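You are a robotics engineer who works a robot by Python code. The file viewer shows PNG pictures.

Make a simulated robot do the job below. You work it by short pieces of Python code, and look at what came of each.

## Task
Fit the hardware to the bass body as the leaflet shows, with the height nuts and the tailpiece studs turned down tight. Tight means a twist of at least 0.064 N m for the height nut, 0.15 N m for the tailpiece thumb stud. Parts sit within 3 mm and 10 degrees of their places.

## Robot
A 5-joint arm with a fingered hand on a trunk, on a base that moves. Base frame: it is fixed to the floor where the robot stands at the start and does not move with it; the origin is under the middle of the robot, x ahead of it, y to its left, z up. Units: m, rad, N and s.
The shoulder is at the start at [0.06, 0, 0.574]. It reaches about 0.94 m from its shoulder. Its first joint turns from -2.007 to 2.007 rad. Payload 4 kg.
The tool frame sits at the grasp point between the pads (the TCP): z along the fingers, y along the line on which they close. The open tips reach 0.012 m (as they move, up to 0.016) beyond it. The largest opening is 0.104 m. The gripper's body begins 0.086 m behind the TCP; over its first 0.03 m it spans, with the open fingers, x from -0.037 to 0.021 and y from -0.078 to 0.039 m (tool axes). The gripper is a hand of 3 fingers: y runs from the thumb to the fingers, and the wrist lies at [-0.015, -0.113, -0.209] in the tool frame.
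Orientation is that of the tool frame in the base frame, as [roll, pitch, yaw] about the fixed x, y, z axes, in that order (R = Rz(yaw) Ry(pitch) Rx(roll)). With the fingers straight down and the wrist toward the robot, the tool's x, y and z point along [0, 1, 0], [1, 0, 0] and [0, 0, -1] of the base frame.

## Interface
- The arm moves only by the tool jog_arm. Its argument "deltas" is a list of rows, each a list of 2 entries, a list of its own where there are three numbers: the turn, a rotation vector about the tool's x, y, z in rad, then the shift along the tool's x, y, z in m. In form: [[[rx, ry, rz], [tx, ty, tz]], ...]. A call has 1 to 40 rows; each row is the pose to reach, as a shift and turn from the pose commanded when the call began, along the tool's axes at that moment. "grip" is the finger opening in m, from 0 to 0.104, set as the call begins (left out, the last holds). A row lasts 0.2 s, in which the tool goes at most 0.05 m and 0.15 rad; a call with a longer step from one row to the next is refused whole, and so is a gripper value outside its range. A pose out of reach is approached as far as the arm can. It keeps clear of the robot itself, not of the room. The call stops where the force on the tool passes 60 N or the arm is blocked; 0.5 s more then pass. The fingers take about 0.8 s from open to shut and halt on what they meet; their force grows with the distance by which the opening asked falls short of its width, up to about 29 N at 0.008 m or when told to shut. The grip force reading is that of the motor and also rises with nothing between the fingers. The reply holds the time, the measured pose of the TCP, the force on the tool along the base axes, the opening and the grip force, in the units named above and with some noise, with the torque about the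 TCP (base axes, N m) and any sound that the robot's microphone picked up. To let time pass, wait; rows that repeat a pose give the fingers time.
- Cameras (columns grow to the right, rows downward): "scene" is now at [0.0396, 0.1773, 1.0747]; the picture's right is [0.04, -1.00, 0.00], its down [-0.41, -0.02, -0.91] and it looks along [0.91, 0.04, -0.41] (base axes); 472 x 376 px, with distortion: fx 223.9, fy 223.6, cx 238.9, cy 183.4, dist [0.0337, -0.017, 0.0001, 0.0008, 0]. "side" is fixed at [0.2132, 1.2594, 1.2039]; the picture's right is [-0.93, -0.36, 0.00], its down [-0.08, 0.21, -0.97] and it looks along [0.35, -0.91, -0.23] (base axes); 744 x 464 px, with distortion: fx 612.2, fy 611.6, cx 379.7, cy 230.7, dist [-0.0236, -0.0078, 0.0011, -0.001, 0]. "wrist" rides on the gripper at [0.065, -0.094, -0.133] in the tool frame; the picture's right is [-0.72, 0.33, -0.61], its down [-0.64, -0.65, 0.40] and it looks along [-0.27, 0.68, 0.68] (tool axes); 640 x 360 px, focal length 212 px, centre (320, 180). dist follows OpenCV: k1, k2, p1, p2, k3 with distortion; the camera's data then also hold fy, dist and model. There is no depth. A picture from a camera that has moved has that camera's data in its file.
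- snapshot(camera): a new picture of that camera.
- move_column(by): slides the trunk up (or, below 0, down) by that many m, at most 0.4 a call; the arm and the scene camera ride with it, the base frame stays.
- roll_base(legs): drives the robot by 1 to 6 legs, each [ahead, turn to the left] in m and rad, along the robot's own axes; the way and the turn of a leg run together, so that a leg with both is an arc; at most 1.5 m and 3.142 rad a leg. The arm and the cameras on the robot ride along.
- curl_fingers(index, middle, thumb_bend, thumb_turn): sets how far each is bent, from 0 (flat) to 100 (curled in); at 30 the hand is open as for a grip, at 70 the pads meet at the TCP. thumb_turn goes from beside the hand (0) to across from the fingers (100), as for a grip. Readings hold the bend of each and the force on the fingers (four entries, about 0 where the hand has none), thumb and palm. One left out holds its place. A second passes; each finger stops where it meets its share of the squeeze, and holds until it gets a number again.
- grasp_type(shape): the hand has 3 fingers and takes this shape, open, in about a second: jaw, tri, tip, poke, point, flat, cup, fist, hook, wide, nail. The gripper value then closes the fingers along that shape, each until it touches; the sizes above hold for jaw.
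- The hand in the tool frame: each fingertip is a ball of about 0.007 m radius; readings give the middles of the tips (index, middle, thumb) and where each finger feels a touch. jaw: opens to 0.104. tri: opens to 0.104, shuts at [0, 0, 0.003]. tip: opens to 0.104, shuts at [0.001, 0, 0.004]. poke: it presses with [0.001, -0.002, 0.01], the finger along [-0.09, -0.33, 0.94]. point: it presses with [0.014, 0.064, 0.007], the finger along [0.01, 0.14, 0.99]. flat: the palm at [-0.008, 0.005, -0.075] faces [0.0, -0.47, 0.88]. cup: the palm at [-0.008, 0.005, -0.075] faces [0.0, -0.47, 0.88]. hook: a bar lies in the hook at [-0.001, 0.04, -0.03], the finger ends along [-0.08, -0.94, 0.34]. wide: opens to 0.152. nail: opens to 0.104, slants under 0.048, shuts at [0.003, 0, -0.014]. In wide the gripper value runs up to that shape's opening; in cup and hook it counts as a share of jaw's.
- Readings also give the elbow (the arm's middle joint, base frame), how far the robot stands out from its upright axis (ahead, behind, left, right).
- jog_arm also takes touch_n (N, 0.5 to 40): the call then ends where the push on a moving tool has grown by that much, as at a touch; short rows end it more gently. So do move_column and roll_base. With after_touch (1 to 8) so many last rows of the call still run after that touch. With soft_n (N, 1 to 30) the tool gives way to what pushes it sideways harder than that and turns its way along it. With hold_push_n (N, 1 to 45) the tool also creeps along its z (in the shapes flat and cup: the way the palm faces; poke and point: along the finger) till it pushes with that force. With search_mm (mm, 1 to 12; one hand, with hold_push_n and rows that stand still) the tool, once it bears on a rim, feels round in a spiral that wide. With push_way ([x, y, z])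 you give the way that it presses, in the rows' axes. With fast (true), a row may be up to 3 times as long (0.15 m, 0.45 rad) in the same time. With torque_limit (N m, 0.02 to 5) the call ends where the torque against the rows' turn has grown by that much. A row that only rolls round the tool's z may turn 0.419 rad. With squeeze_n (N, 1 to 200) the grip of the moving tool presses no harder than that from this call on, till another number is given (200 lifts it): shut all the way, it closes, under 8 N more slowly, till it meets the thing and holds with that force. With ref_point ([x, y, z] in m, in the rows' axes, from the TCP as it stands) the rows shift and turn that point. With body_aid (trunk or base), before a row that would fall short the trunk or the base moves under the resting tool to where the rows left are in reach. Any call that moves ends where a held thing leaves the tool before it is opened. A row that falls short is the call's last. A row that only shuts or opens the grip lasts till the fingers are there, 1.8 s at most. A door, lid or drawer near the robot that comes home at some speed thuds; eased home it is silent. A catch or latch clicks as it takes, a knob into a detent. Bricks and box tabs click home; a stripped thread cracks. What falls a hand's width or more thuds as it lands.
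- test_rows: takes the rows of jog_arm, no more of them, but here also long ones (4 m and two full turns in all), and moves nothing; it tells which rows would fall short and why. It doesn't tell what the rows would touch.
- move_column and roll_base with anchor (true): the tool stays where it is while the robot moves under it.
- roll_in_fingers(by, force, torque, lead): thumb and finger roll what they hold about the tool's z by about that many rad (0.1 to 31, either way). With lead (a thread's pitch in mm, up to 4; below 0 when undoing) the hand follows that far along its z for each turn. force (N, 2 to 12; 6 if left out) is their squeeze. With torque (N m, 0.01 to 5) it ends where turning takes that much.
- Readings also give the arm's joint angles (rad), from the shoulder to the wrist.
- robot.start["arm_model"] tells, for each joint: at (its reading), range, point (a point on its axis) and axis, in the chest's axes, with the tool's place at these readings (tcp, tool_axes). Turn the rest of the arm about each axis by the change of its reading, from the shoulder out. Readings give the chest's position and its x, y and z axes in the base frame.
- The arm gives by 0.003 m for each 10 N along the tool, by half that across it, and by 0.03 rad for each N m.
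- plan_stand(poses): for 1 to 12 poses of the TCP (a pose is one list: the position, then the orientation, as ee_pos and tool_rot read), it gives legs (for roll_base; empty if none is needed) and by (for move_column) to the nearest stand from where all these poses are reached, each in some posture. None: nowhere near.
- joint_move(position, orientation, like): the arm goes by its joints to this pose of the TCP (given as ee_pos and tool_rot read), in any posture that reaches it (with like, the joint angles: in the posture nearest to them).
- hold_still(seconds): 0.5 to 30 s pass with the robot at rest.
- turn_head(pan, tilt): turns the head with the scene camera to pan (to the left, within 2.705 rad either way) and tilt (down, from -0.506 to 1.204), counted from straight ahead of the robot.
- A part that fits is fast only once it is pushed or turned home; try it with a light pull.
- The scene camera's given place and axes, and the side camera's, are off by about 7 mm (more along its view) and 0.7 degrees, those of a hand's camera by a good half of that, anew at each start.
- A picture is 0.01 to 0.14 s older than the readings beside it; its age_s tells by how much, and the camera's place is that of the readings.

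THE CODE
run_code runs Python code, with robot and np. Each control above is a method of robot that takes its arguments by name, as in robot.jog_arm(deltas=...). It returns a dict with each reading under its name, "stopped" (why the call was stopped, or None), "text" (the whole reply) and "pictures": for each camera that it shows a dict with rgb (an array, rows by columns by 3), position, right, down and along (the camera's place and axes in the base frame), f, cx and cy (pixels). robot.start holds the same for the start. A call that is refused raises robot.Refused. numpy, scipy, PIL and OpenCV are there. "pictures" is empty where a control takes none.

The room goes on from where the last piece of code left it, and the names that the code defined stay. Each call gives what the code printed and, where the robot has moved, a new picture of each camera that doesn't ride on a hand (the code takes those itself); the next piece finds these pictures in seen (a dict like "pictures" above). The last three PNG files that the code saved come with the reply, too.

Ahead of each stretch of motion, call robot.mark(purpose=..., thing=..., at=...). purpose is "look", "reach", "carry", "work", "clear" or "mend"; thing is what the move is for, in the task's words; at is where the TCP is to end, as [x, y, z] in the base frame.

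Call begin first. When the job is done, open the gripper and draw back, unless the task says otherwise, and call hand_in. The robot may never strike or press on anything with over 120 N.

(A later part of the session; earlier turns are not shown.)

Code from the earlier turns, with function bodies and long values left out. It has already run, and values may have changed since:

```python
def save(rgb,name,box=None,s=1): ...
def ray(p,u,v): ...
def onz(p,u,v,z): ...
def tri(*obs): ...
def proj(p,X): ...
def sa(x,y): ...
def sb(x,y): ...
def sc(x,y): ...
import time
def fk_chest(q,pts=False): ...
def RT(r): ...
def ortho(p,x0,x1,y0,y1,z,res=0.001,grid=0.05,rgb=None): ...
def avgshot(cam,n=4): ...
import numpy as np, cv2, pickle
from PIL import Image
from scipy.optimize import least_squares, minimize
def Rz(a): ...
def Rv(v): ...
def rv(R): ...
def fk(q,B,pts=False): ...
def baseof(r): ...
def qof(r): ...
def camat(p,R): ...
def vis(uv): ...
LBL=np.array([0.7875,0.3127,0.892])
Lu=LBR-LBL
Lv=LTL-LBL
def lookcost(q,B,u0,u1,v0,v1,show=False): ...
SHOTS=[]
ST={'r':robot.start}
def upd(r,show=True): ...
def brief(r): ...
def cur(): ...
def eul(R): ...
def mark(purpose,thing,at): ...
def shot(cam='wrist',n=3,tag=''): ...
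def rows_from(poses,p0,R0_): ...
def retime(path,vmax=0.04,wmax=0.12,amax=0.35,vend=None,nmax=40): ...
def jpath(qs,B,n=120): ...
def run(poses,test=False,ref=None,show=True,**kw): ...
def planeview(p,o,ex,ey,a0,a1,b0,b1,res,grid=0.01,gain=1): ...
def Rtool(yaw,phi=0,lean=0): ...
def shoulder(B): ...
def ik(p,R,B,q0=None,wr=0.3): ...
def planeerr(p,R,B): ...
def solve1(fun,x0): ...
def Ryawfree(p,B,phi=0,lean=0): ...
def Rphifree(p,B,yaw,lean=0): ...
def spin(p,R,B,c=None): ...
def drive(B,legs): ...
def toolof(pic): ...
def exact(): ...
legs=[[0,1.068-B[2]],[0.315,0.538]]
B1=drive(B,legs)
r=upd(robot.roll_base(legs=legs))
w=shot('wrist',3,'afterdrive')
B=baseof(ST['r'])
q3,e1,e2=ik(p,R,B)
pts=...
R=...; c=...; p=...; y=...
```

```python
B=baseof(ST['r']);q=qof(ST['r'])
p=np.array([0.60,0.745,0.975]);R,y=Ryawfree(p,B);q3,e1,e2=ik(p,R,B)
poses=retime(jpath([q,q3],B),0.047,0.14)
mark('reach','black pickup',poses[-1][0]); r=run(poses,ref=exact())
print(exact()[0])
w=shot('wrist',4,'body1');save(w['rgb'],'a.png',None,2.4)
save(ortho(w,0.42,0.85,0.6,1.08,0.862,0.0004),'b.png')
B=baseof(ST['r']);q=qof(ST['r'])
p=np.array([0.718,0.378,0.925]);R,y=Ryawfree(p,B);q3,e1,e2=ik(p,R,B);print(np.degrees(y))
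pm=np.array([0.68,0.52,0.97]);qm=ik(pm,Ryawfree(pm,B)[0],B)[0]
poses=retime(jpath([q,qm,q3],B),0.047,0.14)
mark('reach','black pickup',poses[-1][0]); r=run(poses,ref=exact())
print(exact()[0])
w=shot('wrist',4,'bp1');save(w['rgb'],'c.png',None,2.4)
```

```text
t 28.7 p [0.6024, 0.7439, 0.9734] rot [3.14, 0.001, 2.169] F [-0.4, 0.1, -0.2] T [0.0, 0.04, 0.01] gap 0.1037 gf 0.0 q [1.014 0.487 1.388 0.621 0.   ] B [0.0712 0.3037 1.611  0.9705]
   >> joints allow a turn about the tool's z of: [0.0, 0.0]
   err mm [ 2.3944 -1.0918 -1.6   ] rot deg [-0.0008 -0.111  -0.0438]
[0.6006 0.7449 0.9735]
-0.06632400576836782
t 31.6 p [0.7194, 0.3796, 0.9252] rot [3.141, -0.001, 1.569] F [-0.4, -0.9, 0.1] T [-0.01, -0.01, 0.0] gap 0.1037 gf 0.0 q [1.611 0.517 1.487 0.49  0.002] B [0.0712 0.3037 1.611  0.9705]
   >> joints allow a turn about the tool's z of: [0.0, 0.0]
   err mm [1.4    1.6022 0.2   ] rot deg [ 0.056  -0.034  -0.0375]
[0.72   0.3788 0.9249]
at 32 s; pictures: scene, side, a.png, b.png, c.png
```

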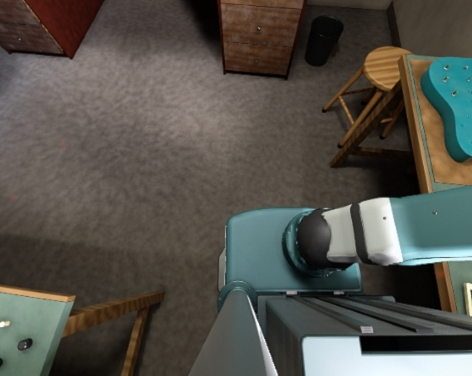

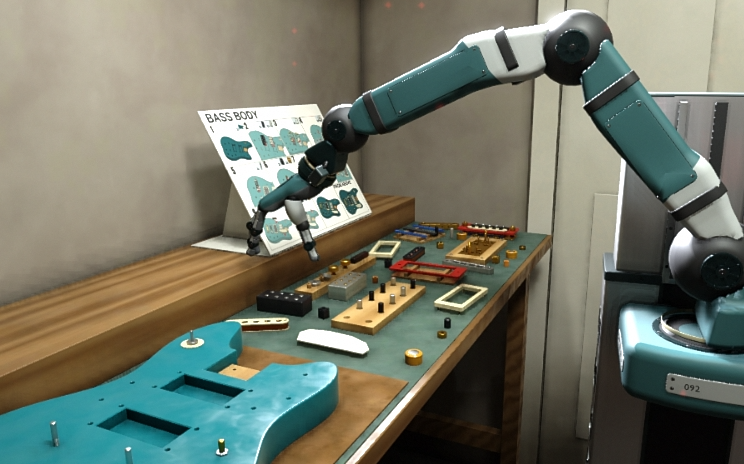

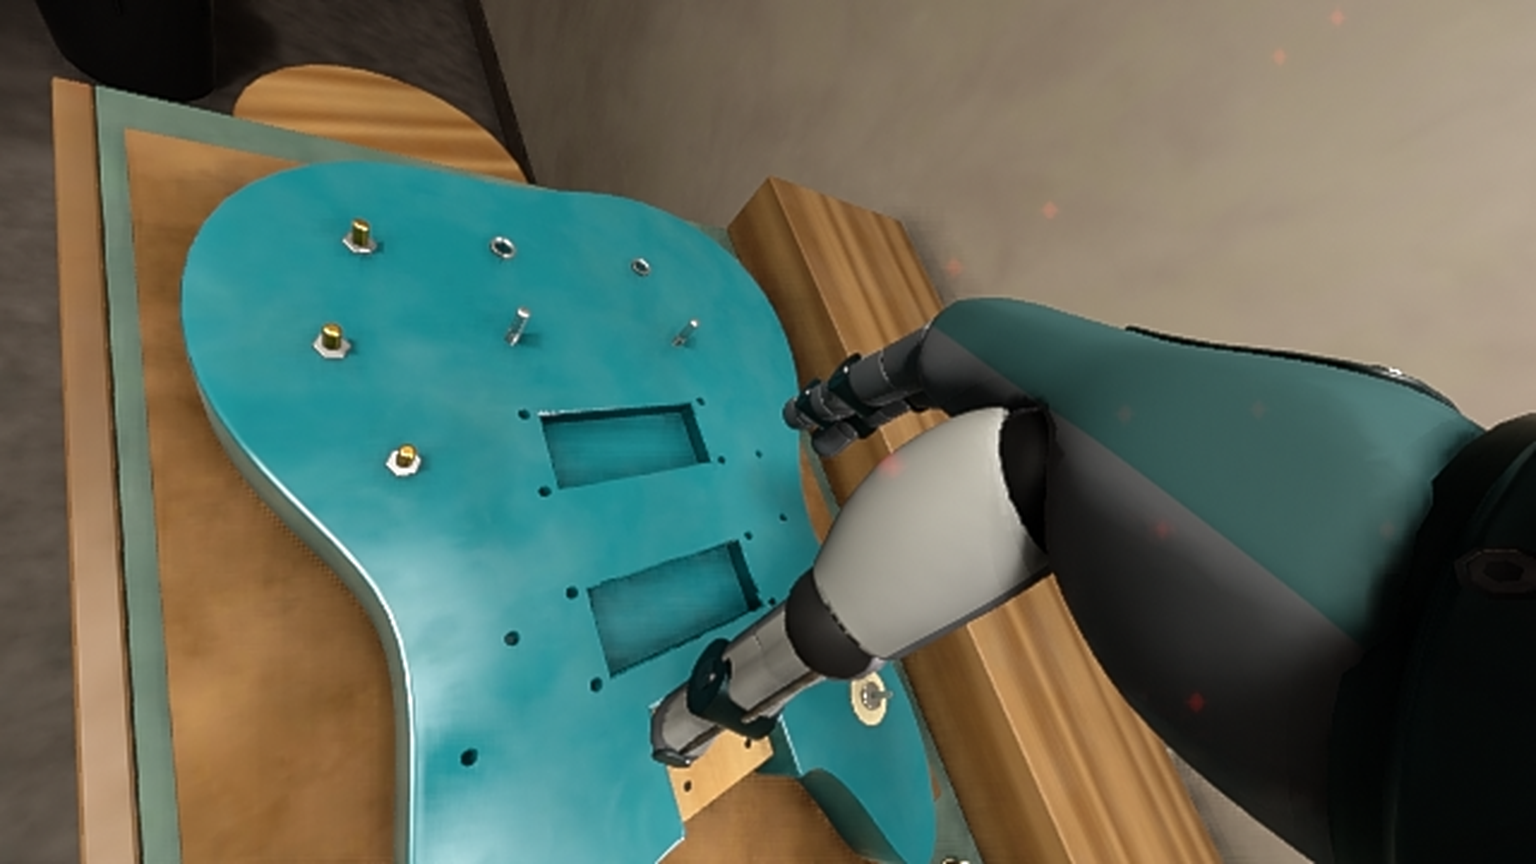

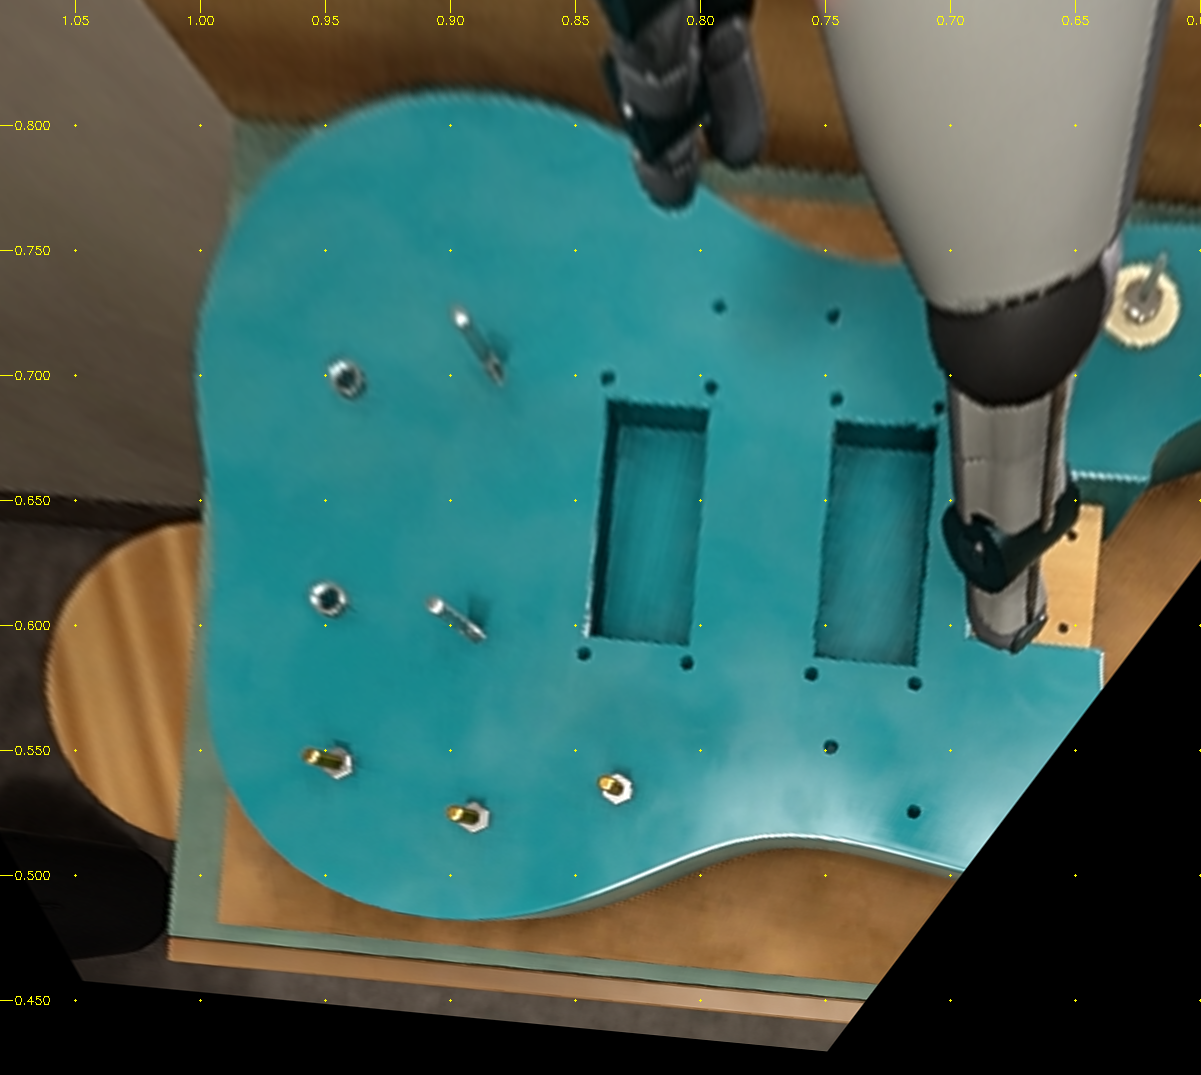

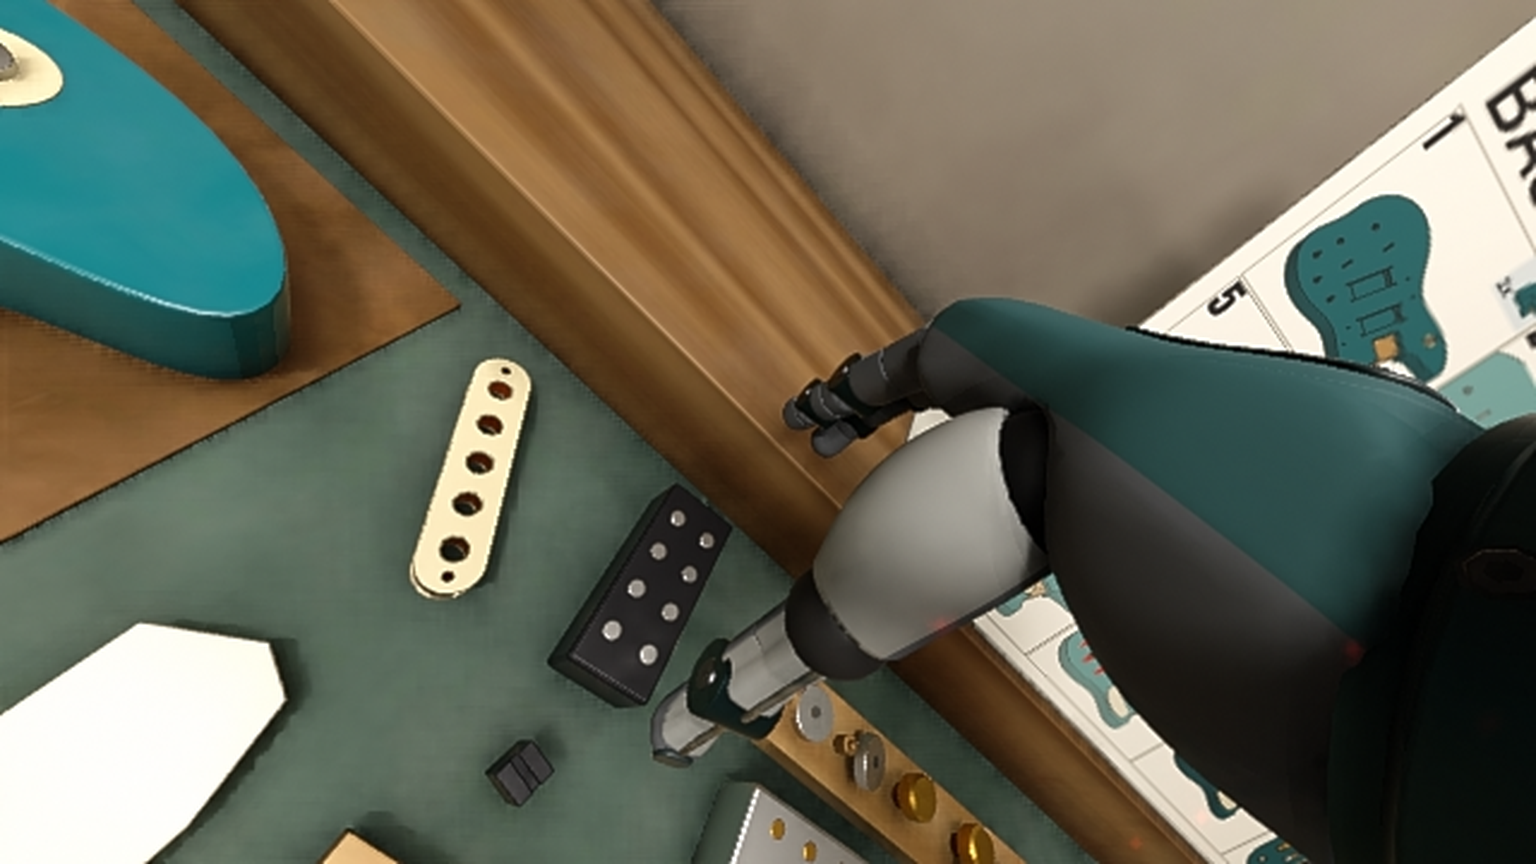

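```python
d=shot('side',6,'side_bp1')
for s in SHOTS: print(s['id'],s['cam'],s['tag'])
TAG={s['tag']:s for s in SHOTS}
lib5=r'''
def patch(p,X,half,res,ex=(0,-1,0),ey=(-1,0,0)):
    a=np.arange(-half,half+res/2,res);A_,B_=np.meshgrid(a,a)
    W=np.array(X)+A_.reshape(-1,1)*np.array(ex)+B_.reshape(-1,1)*np.array(ey)
    uv=proj(p,W).astype(np.float32)
    im=cv2.remap(np.asarray(p['rgb']).astype(np.float32),uv[:,0].reshape(A_.shape),uv[:,1].reshape(A_.shape),cv2.INTER_CUBIC)
    return im,W.reshape(*A_.shape,3),A_,B_
def blob(p,X,r,ch=None,sign=0,search=1.5):
    """centre of a disc of radius r near X on a level plane; returns pixel, point, score"""
    res=r/10;im,W,A_,B_=patch(p,X,r*(1.8+search),res)
    k=np.arange(-17,18);D=np.hypot(*np.meshgrid(k,k))
    ins=np.clip(10.5-D,0,1);out=np.clip(D-10,0,1)*np.clip(16-D,0,1);K=(ins/ins.sum()-out/out.sum()).astype(np.float32)
    F=cv2.filter2D(im,-1,K)
    S=np.linalg.norm(F,axis=2) if sign==0 else sign*(F.mean(2) if ch is None else F@np.array(ch,np.float32))
    S[np.hypot(A_,B_)>r*search]=-1e3
    i,j=np.unravel_index(S.argmax(),S.shape)
    f=lambda a,b,c:0 if min(a,c)<-500 else 0.5*(a-c)/(a-2*b+c-1e-9)
    di,dj=f(S[i-1,j],S[i,j],S[i+1,j]),f(S[i,j-1],S[i,j],S[i,j+1])
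    Y=W[i,j]+di*(W[i+1,j]-W[i,j])+dj*(W[i,j+1]-W[i,j])
    return proj(p,Y)[0],Y,float(S[i,j])
OBS={}
def addblob(name,p,uv,z,r,**k):
    u,Y,s=blob(p,onz(p,uv[0],uv[1],z),r,**k);OBS.setdefault(name,{})[p['id']]=u;return u,s
CAL={'wrist':np.zeros(6),'side':np.zeros(6),'scene':np.zeros(6)}
def cal(p,c=None):
    c=CAL[p['cam']] if c is None else c
    C=np.array([p['right'],p['down'],p['along']]).T;u,_,v=np.linalg.svd(C);C=u@v
    q=dict(p);q['position']=np.array(p['position'])+C@c[:3];C=C@Rv(c[3:6])
    q['right'],q['down'],q['along']=C[:,0],C[:,1],C[:,2];return q
def drawobs(p,name,s=2.4,box=None):
    im=cv2.resize(np.clip(p['rgb'],0,255).astype(np.uint8),None,fx=s,fy=s,interpolation=cv2.INTER_CUBIC)
    for n,o in OBS.items():
        if p['id'] in o:
            u=(o[p['id']]+.5)*s-.5;cv2.drawMarker(im,(int(round(u[0])),int(round(u[1]))),(255,0,255),cv2.MARKER_CROSS,7,1)
    if box: im=im[int(box[1]*s):int(box[3]*s),int(box[0]*s):int(box[2]*s)]
    Image.fromarray(im).save(name)
'''
exec(lib5)
def px(x,y,s=2.4): return ((x+.5)/s-.5,(y+.5)/s-.5)
h1,bp1,b1,sd=TAG['h1'],TAG['bp1'],TAG['body1'],TAG['side_bp1']
A=[(585,348),(609,341),(632,335),(653,328),(600,372),(624,364),(647,358),(668,350)]
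Bq=[(612,630),(636,588),(658,551),(677,518),(648,655),(669,611),(688,574),(706,540)]
for i in range(8):
    addblob('bp%d'%i,h1,px(*A[i]),0.85,0.0035,sign=1,search=.8);addblob('bp%d'%i,bp1,px(*Bq[i]),0.85,0.0035,sign=1,search=.8)
A=[(518,275),(535,262),(551,250),(566,239),(580,228)];Bq=[(454,549),(467,504),(479,463),(490,425),(500,390)]
for i in range(5):
    addblob('sc%d'%i,h1,px(*A[i]),0.836,0.004,sign=-1,search=.8);addblob('sc%d'%i,bp1,px(*Bq[i]),0.836,0.004,sign=-1,search=.8)
A=[(613,521),(638,507),(629,551),(655,535),(646,581),(672,564),(663,611),(688,593)]
for i in range(8): addblob('cp%d'%i,h1,px(*A[i]),0.85,0.0035,sign=1,ch=(1,0,-1),search=.8)
addblob('cp1',bp1,px(778,829),0.85,0.0035,sign=1,ch=(1,0,-1),search=.8);addblob('cp3',bp1,px(810,851),0.85,0.0035,sign=1,ch=(1,0,-1),search=.8)
HB={'rb_nl':((524,414),(637,568)),'rb_nr':((545,492),(748,489)),'rb_fl':((700,401),(344,468)),'rb_fr':((721,460),(461,401)),
'rn_nl':((572,593),(864,406)),'rn_nr':((596,685),(952,344)),'rn_fl':((748,536),(587,329)),'rn_fr':((772,602),(683,274)),
'tr_l':((758,454),(386,378)),'tr_r':((783,517),(502,313)),'pg_a':((512,638),(962,411)),'pg_b':((469,757),(1096,373)),'pg_c':(None,(1160,283))}
for n,(a,b) in HB.items():
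    if a: addblob(n,b1,px(*a),0.862,0.0025,sign=-1,search=1)
    u=px(*b,3.8);addblob(n,sd,(u[0],u[1]+300),0.862,0.0028,sign=-1,search=1.2)
for n,o in OBS.items():
    if len(o)>1:
        X,e=tri(*[(SHOTS[i],*u) for i,u in o.items()]);print(n,X,e)
drawobs(h1,'a.png',4,(180,70,330,290));drawobs(sd,'b.png',4,(0,290,400,464))
save(bp1['rgb'],'c.png',(310,270,430,360),10)
```

```text
0 scene 
1 side 
2 wrist 
3 wrist leafR
4 wrist leafL
5 side handL
6 scene base
7 wrist h1
8 wrist afterdrive
9 wrist body1
10 wrist bp1
11 side side_bp1
bp0 [0.6926 0.3849 0.8554] [0.0006, 0.0006]
bp1 [0.7116 0.3849 0.8551] [0.0006, 0.0006]
bp2 [0.7307 0.3848 0.8549] [0.0004, 0.0004]
bp3 [0.7494 0.3848 0.8554] [0.0006, 0.0006]
bp4 [0.6926 0.3669 0.8555] [0.0006, 0.0006]
bp5 [0.7114 0.367  0.8556] [0.0005, 0.0005]
bp6 [0.7303 0.3669 0.8551] [0.0003, 0.0003]
bp7 [0.7495 0.3668 0.8549] [0.0005, 0.0005]
sc0 [0.6905 0.4488 0.8407] [0.0008, 0.0008]
sc1 [0.7066 0.4569 0.8405] [0.0009, 0.0009]
sc2 [0.7226 0.4647 0.8408] [0.0008, 0.0008]
sc3 [0.7388 0.4727 0.8405] [0.0007, 0.0007]
sc4 [0.7547 0.4804 0.8409] [0.0008, 0.0008]
cp1 [0.6642 0.2831 0.8563] [0.0006, 0.0006]
cp3 [0.6631 0.2642 0.8564] [0.0007, 0.0007]
rb_nl [0.5878 0.8454 0.8657] [0.0008, 0.0008]
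rb_nr [0.5843 0.8049 0.8657] [0.001, 0.001]
rb_fl [0.6957 0.8358 0.8652] [0.0003, 0.0003]
rb_fr [0.6926 0.7951 0.8649] [0.0, 0.0]
rn_nl [0.5804 0.756  0.8656] [0.0013, 0.0013]
rn_nr [0.5769 0.7154 0.8656] [0.0016, 0.0016]
rn_fl [0.6891 0.7456 0.8642] [0.0005, 0.0005]
rn_fr [0.6853 0.7053 0.8648] [0.0004, 0.0004]
tr_l [0.7245 0.7918 0.8645] [0.0002, 0.0002]
tr_r [0.7214 0.7469 0.8642] [0.0, 0.0]
pg_a [0.5519 0.7486 0.8661] [0.0017, 0.0017]
pg_b [0.5266 0.7162 0.8666] [0.0021, 0.0021]
at 32 s; pictures: a.png, b.png, c.png
```

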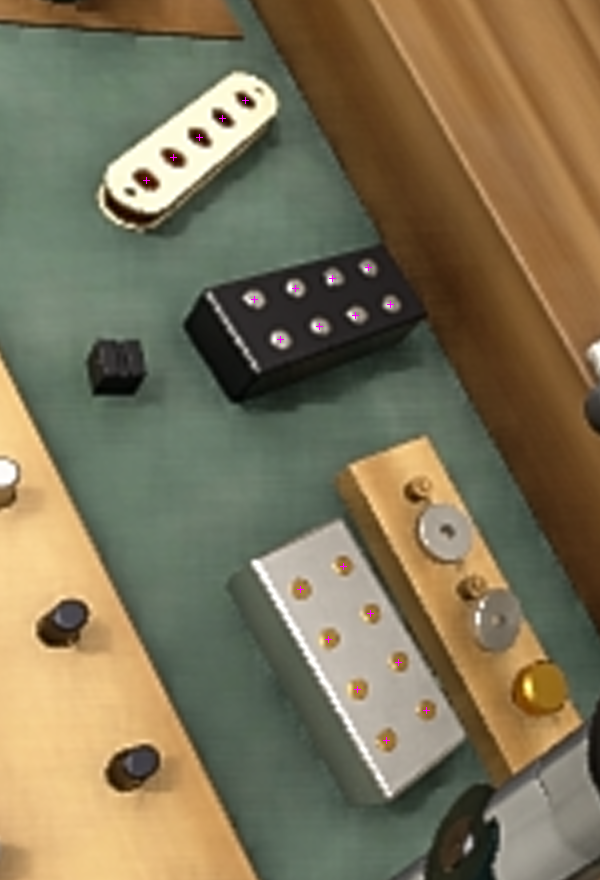

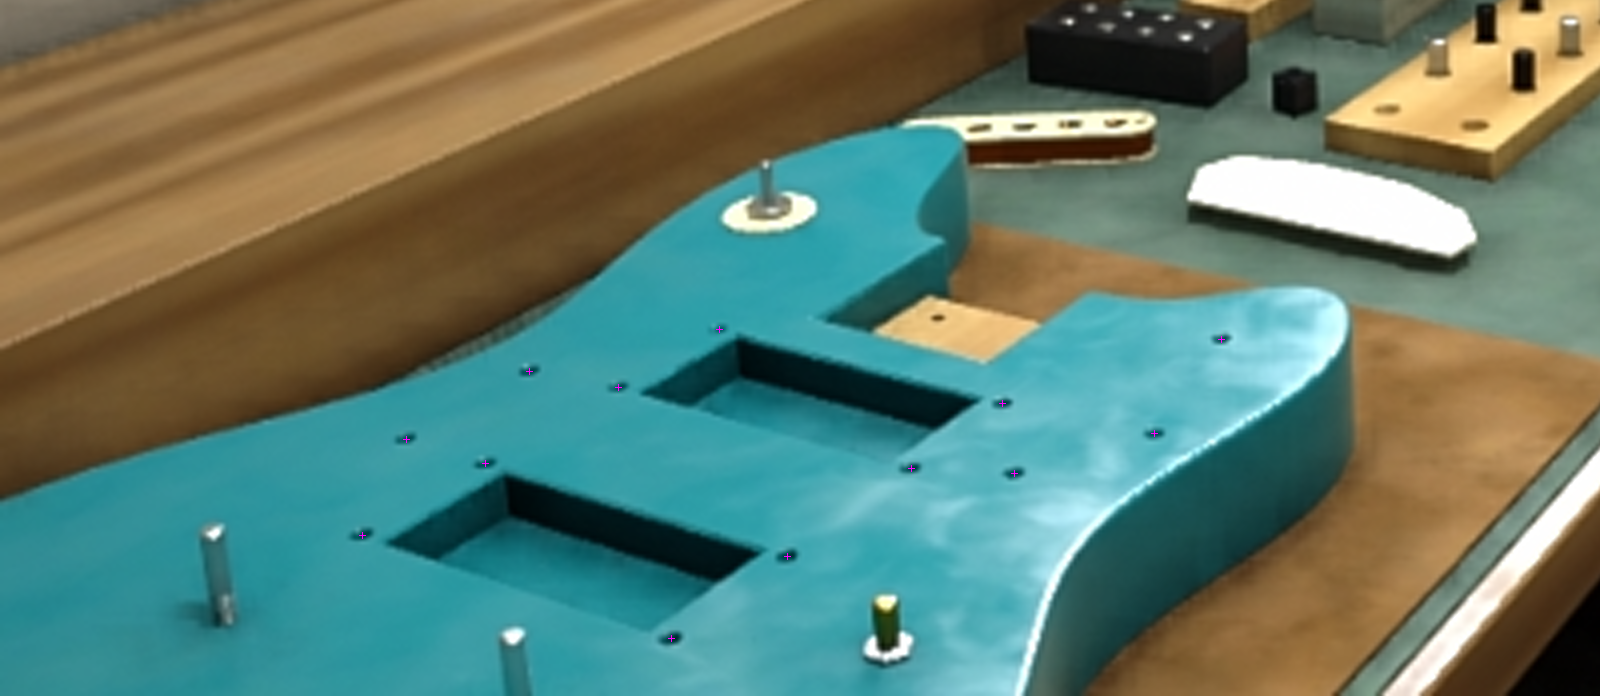

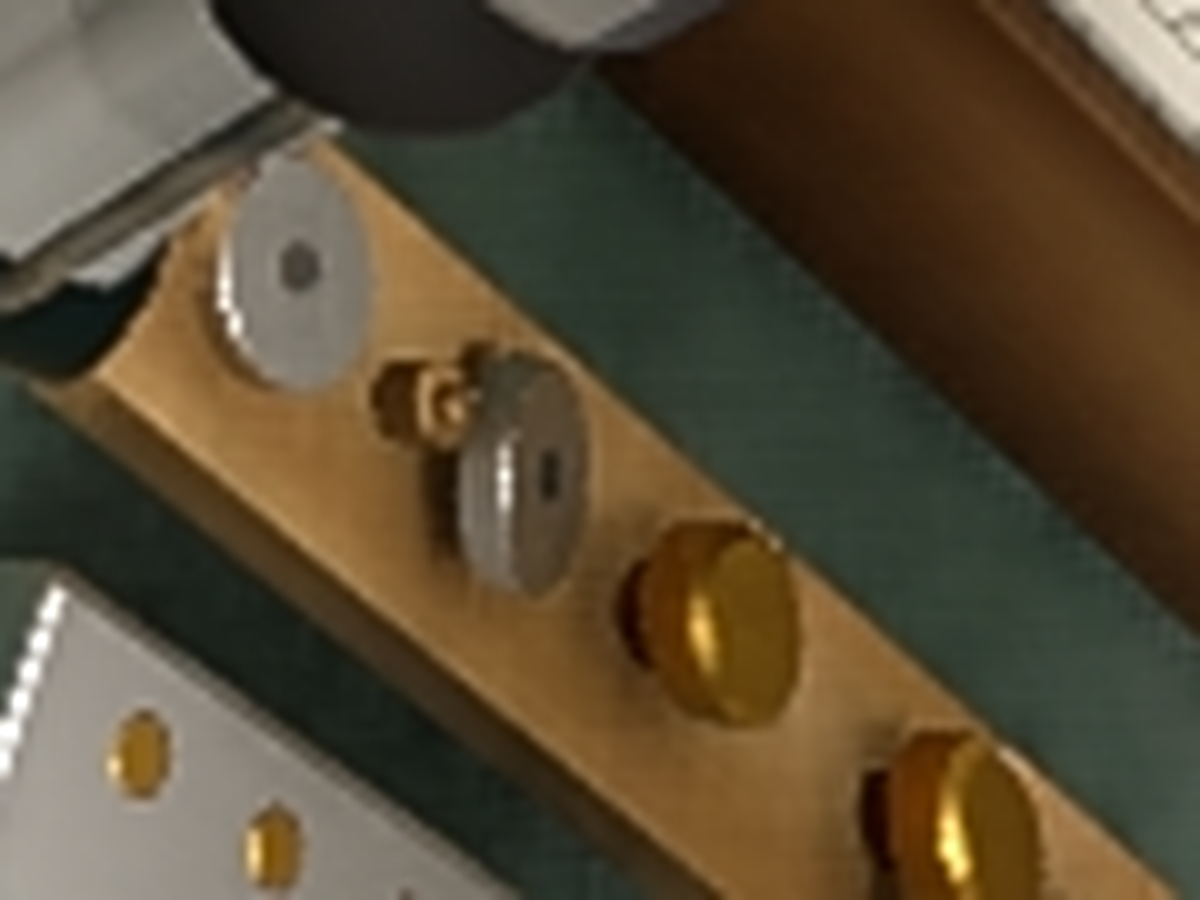

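```python
ex_=Lu/np.linalg.norm(Lu);ey_=Lv-ex_*(Lv@ex_);ey_/=np.linalg.norm(ey_)
def gray(im): return cv2.GaussianBlur(im.mean(2).astype(np.float32),(0,0),2.0)
def match(pa,pb,X,ex,ey,half=0.016,srch=0.014,res=0.0004):
    Ta,_,_,_=patch(pa,X,half,res,ex,ey);Ib,W,_,_=patch(pb,X,half+srch,res,ex,ey)
    S=cv2.matchTemplate(gray(Ib),gray(Ta),cv2.TM_CCOEFF_NORMED);i,j=np.unravel_index(S.argmax(),S.shape)
    if min(i,j)==0 or max(i,j)==S.shape[0]-1: return None,0
    f=lambda a,b,c:0.5*(a-c)/(a-2*b+c-1e-9)
    di,dj=f(S[i-1,j],S[i,j],S[i+1,j]),f(S[i,j-1],S[i,j],S[i,j+1]);c=(S.shape[0]-1)/2
    Y=np.array(X)+np.array(ex)*(j+dj-c)*res+np.array(ey)*(i+di-c)*res
    return proj(pb,Y)[0],S[i,j]
lR,lL=TAG['leafR'],TAG['leafL']
cnt=0
# points: the printed step numbers, icons and drawings
cand=[]
for col in range(4):
    for row in range(3):
        a0=0.012+col*0.1025;b0=0.275-row*0.089
        cand+=[(a0+0.008,b0-0.008),(a0+0.09,b0-0.008),(a0+0.04,b0-0.055),(a0+0.075,b0-0.06)]
cand+=[(0.03,0.291),(0.09,0.291),(0.16,0.291)]
def okvis(p,X,h=0.018):
    G=np.array([X+a*h*ex_+b*h*ey_ for a in(-1,0,1) for b in(-1,0,1)]);uv=proj(p,G)
    return vis(uv).min()>2 if p['cam']=='wrist' else True
for k,(a,b) in enumerate(cand):
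    X=LBL+a*ex_+b*ey_
    V=[p for p in (lL,lR,h1,bp1,SHOTS[1]) if okvis(p,X)]
    if len(V)<2: continue
    ref=V[0];o={ref['id']:proj(ref,X)[0]}
    for p in V[1:]:
        u,s=match(ref,p,X,ex_,ey_,srch=0.022 if p['cam']=='side' else 0.012)
        if u is not None and s>0.88:o[p['id']]=u
    if len(o)>1: OBS['L%d'%k]=o;cnt+=1
print(cnt,{i:sum(i in o for o in OBS.values()) for i in range(len(SHOTS))})
for i,uv in enumerate([(275,436),(208,430)]): pass
# side camera: poles of the black pickup
sp=[(1187,37),(1146,31),(1108,26),(1068,20),(1207,25),(1167,19),(1128,14),(1090,8)]
for i,uv in enumerate(sp):
    u=px(*uv,4);addblob('bp%d'%i,sd,(u[0],u[1]+290),0.852,0.004,sign=1,search=.6)
lib6=r'''
from scipy.sparse import lil_matrix
PTS={}
def BA(groups=(),verbose=True,extra=None):
    names=[n for n,o in OBS.items() if len(o)>1 or any(n in g for g in groups)]
    X0=[]
    for n in names:
        o=OBS[n]
        X0.append(PTS[n] if n in PTS else tri(*[(cal(SHOTS[i]),*u) for i,u in o.items()])[0] if len(o)>1 else onz(cal(SHOTS[list(o)[0]]),*list(o.values())[0],0.86))
    idx={n:k for k,n in enumerate(names)}
    by={}
    for n in names:
        for i,u in OBS[n].items(): by.setdefault(i,[]).append((idx[n],u))
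    cams=['wrist','side','scene'];sig=np.r_[[.003]*3,[.005]*3,[.006]*3,[.009]*3,[.006]*3,[.009]*3]
    def f(x,split=False):
        X=x[18:].reshape(-1,3);out=[];d={}
        for i,L in by.items():
            p=SHOTS[i];c=cal(p,x[6*cams.index(p['cam']):][:6]);e=proj(c,X[[a for a,_ in L]])-np.array([u for _,u in L]);d[i]=e;out.append(e.ravel()/0.3)
        if split: return d
        out.append(x[:18]/sig)
        for g in groups:
            z=X[[idx[n] for n in g if n in idx],2];out.append((z-z.mean())/0.0001)
        if extra: out.append(extra(x,X,idx))
        return np.concatenate(out)
    x0=np.r_[CAL['wrist'],CAL['side'],CAL['scene'],np.ravel(X0)]
    o=least_squares(f,x0,loss='soft_l1',x_scale=0.001,max_nfev=40)
    for k,c in enumerate(cams): CAL[c]=o.x[6*k:6*k+6].copy()
    for n in names: PTS[n]=o.x[18:].reshape(-1,3)[idx[n]].copy()
    if verbose:
        sd_=np.sqrt(np.diag(np.linalg.inv(o.jac.T@o.jac)))[:18]
        for k,c in enumerate(cams[:2]): print(c,CAL[c][:3]*1e3,np.degrees(CAL[c][3:]),'+-',sd_[6*k:6*k+3]*1e3,np.degrees(sd_[6*k+3:6*k+6]))
        print({i:(len(e),round(float(np.sqrt((e**2).mean())),2)) for i,e in f(o.x,True).items()})
'''
exec(lib6)
GR=[[n for n in HB],['bp%d'%i for i in range(8)],['cp%d'%i for i in range(8)],['sc%d'%i for i in range(5)]]
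t0=time.time();BA(GR);print(time.time()-t0)
for n in PTS:
    if n[0]!='L': print(n,PTS[n])
```

```text
36 {0: 0, 1: 33, 2: 0, 3: 21, 4: 22, 5: 0, 6: 0, 7: 29, 8: 0, 9: 12, 10: 17, 11: 13}
wrist [-3.3091  2.4847  4.9841] [ 0.1035 -0.5511  0.181 ] +- [0.717  0.6319 0.5362] [0.0844 0.0574 0.0317]
side [4.6116 0.7989 7.505 ] [-0.296   0.0505  0.3886] +- [1.0627 1.3814 1.421 ] [0.049  0.0536 0.0779]
{7: (29, 0.09), 10: (17, 0.1), 11: (21, 0.12), 9: (12, 0.1), 4: (22, 0.08), 1: (33, 0.1), 3: (21, 0.06)}
13.965262413024902
bp0 [0.6921 0.3867 0.8481]
bp1 [0.711  0.3867 0.8481]
bp2 [0.7299 0.3867 0.8481]
bp3 [0.7487 0.3868 0.8481]
bp4 [0.6921 0.3688 0.848 ]
bp5 [0.711  0.3689 0.8481]
bp6 [0.7298 0.3689 0.848 ]
bp7 [0.7486 0.3689 0.848 ]
sc0 [0.6896 0.4508 0.8341]
sc1 [0.7056 0.4589 0.8341]
sc2 [0.7216 0.4667 0.8341]
sc3 [0.7377 0.4747 0.8341]
sc4 [0.7538 0.4825 0.8341]
cp0 [0.6464 0.2856 0.8483]
cp1 [0.664  0.2849 0.8483]
cp2 [0.6454 0.2668 0.8483]
cp3 [0.663  0.266  0.8483]
cp4 [0.6445 0.2479 0.8483]
cp5 [0.6623 0.2469 0.8483]
cp6 [0.6435 0.2289 0.8483]
cp7 [0.6616 0.2281 0.8483]
rb_nl [0.5827 0.8436 0.8661]
rb_nr [0.5791 0.8041 0.8661]
rb_fl [0.6874 0.8345 0.8661]
rb_fr [0.6839 0.795  0.8661]
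rn_nl [0.575  0.7565 0.8661]
rn_nr [0.5714 0.7172 0.8661]
rn_fl [0.6796 0.7474 0.8661]
rn_fr [0.6758 0.7082 0.8661]
tr_l [0.7145 0.7921 0.8661]
tr_r [0.7108 0.7487 0.8661]
pg_a [0.5474 0.7491 0.8661]
pg_b [0.5227 0.7174 0.8661]
pg_c [0.5315 0.6609 0.8661]
at 32 s; pictures: none, as the robot has not moved
```

```python
lib7=r'''
def circ3(c,r,n=40,ex=(1,0,0),ey=(0,1,0)):
    a=np.linspace(0,2*np.pi,n);return np.array(c)+r*(np.outer(np.cos(a),ex)+np.outer(np.sin(a),ey))
def ball(pc,c,r):
    d=np.array(c)-pc['position'];d/=np.linalg.norm(d);e1=np.cross(d,[0.3,0.2,1]);e1/=np.linalg.norm(e1);return circ3(c,r,40,e1,np.cross(d,e1))
def boxl(c,yaw,L,W,z0,z1):
    R=Rz(yaw);q=[np.array([c[0],c[1],0])+R@np.array([a*L/2,b*W/2,0]) for a,b in[(-1,-1),(1,-1),(1,1),(-1,1),(-1,-1)]]
    return [np.array(q)+[0,0,z0],np.array(q)+[0,0,z1]]+[np.array([x+[0,0,z0],x+[0,0,z1]]) for x in q[:4]]
def over(p,lines,name,box=None,s=5,gain=1,cols=None):
    pc=cal(p);box=box or (0,0,p['rgb'].shape[1],p['rgb'].shape[0])
    im=np.clip(p['rgb'],0,255)[box[1]:box[3],box[0]:box[2]];im=255*(im/255)**(1/gain)
    im=np.clip(cv2.resize(im.astype(np.float32),None,fx=s,fy=s,interpolation=cv2.INTER_CUBIC),0,255).astype(np.uint8)
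    for k,l in enumerate(lines):
        u=(proj(pc,l)-box[:2]+.5)*s-.5;col=cols[k] if cols else (255,0,255)
        if len(u)==1: cv2.drawMarker(im,tuple(int(round(x)) for x in u[0]),col,cv2.MARKER_CROSS,9,1)
        else: cv2.polylines(im,[np.round(u*16).astype(np.int32)],False,col,1,cv2.LINE_AA,4)
    if name: Image.fromarray(im).save(name)
    return im
def tips(p,st=None):
    t,R=toolof(p);return [t+R@np.array(x) for x in (st or p['state'])['fingertips']]
def top(p,c,z,hx,hy=None,res=0.0002,grid=0.01,gain=1):
    hy=hy or hx
    a0,a1,b0,b1=-c[1]-hy,-c[1]+hy,-c[0]-hx,-c[0]+hx
    return planeview(cal(p),[0,0,z],[0,-1,0],[-1,0,0],a0,a1,b0,b1,res,grid,gain)
'''
exec(lib7)
pc=cal(bp1)
L=[ball(pc,t,0.007) for t in tips(bp1)]+boxl([0.7204,0.3778],0,0.088,0.036,0.819,0.8475)
over(bp1,L,'a.png',(210,150,380,330),6,1.5)
over(h1,boxl([0.7204,0.3778],0,0.088,0.036,0.819,0.8475),'b.png',(200,110,310,190),10,1.5)
for p,uv in [(bp1,(460,305)),(h1,(577,190))]: print(onz(cal(p),*px(*uv),0.82))
print(tri((cal(bp1),*px(460,306)),(cal(h1),*px(578,191))))
save(np.hstack([top(bp1,[0.74,0.40],0.82,0.08,0.07,gain=1.6),top(h1,[0.74,0.40],0.82,0.08,0.07,gain=1.6)]),'c.png')
```

```text
[0.7853 0.5257 0.82  ]
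[0.7863 0.5281 0.82  ]
(array([0.7827, 0.5239, 0.8237]), [0.0003, 0.0003])
at 32 s; pictures: a.png, b.png, c.png
```

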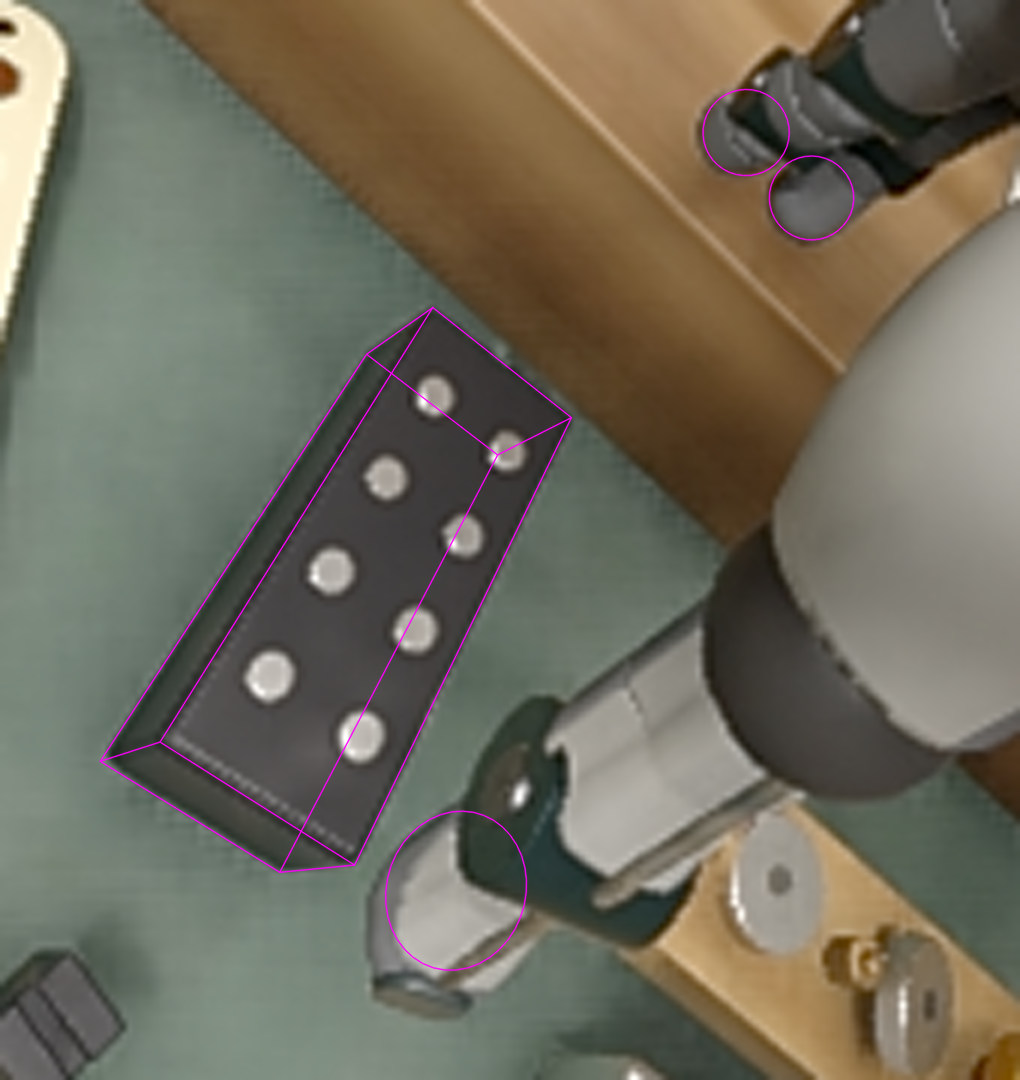

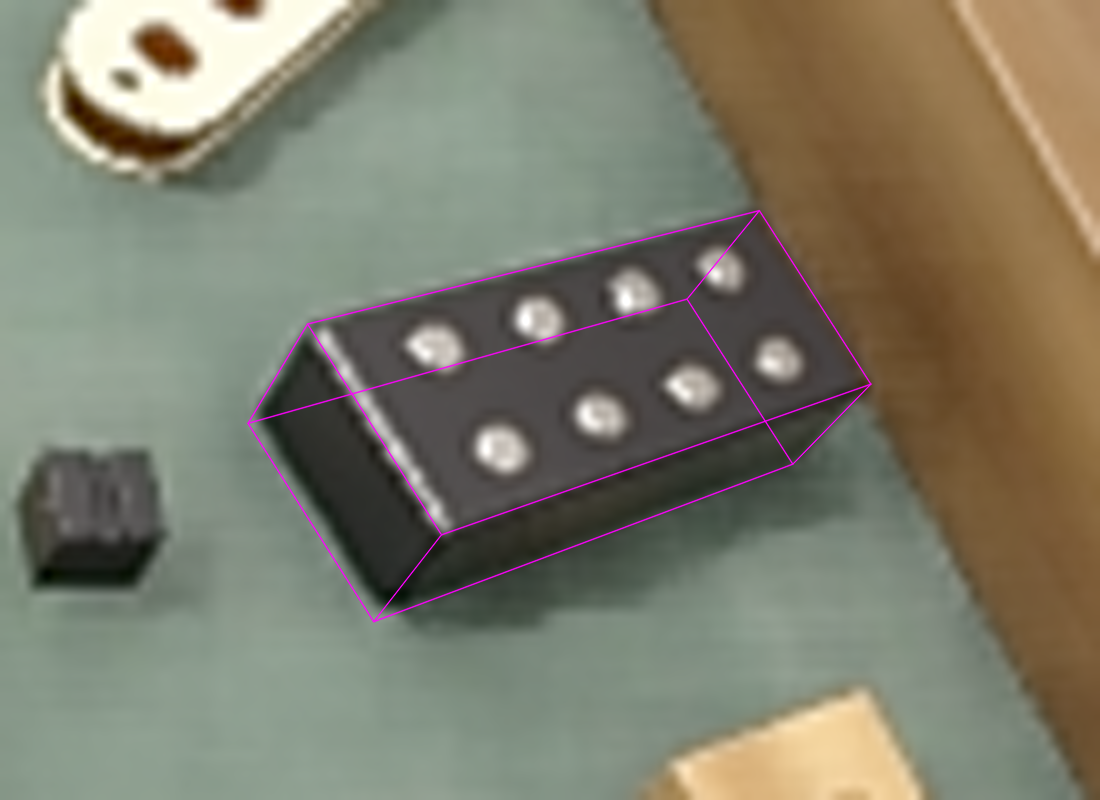

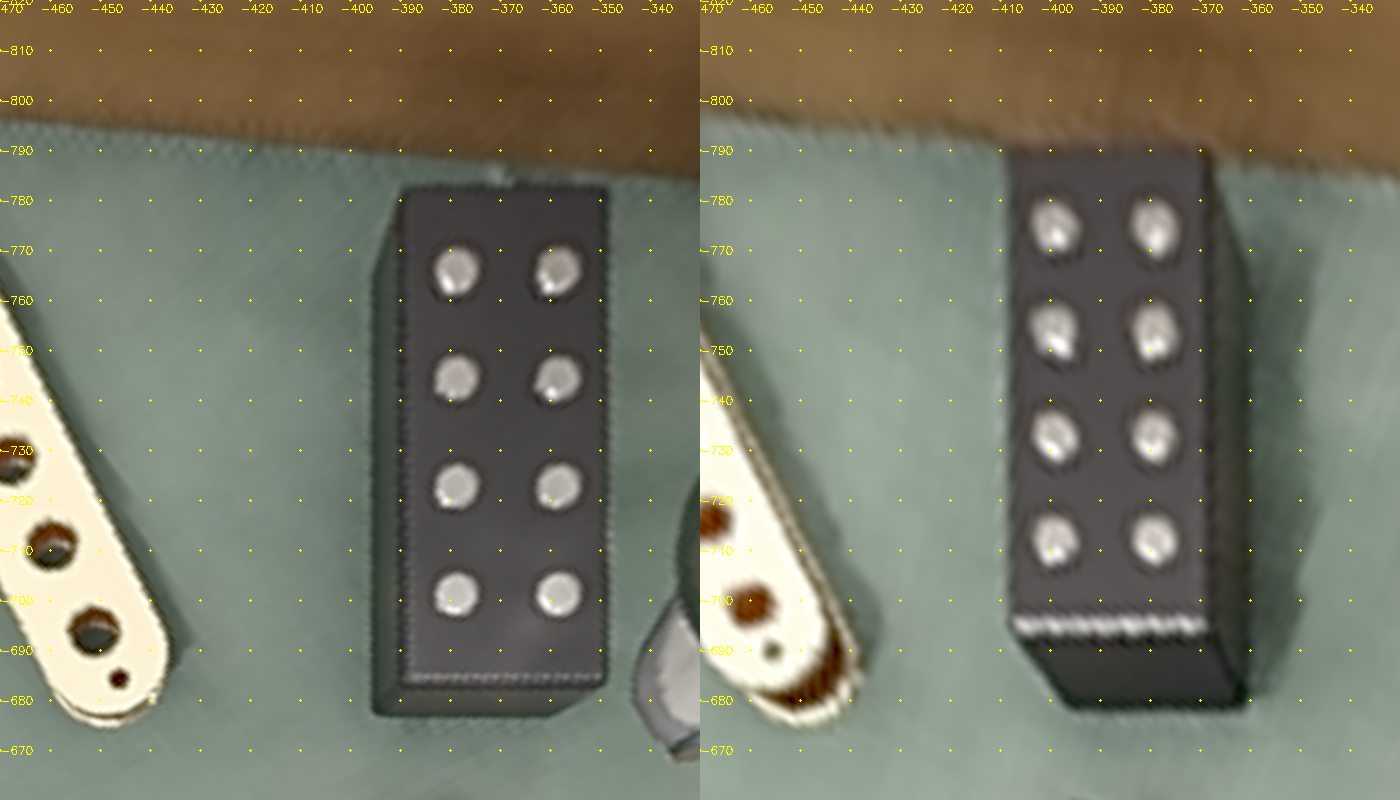

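```python
mark('reach','black pickup',[0.7204,0.3778,0.848])
r=upd(robot.grasp_type(shape='tip'));print(r['fingertips'],r['bend'])
w=shot('wrist',3,'bp2');d=shot('side',4,'tipshape')
t,R=toolof(w)
save(planeview(cal(d),t,R[:,1],R[:,2],-0.1,0.1,-0.14,0.04,0.00025),'a.png')
over(w,[ball(cal(w),x,0.007) for x in tips(w)],'b.png',(210,130,450,330),5,1.5)
```

```text
t 32.5 p [0.7193, 0.3794, 0.9252] rot [3.139, 0.001, 1.571] F [-0.3, -0.3, 1.0] T [-0.02, 0.02, 0.0] gap 0.0986 gf 0.1 q [1.611 0.515 1.487 0.49  0.002] B [0.0712 0.3037 1.611  0.9705]
[[0.0009, 0.058, 0.0028], [-0.0093, -0.0051, -0.0452], [0.0005, -0.0587, 0.0021]] [31.0, 92.0, 30.0, 97.0]
at 33 s; pictures: scene, side, a.png, b.png
```

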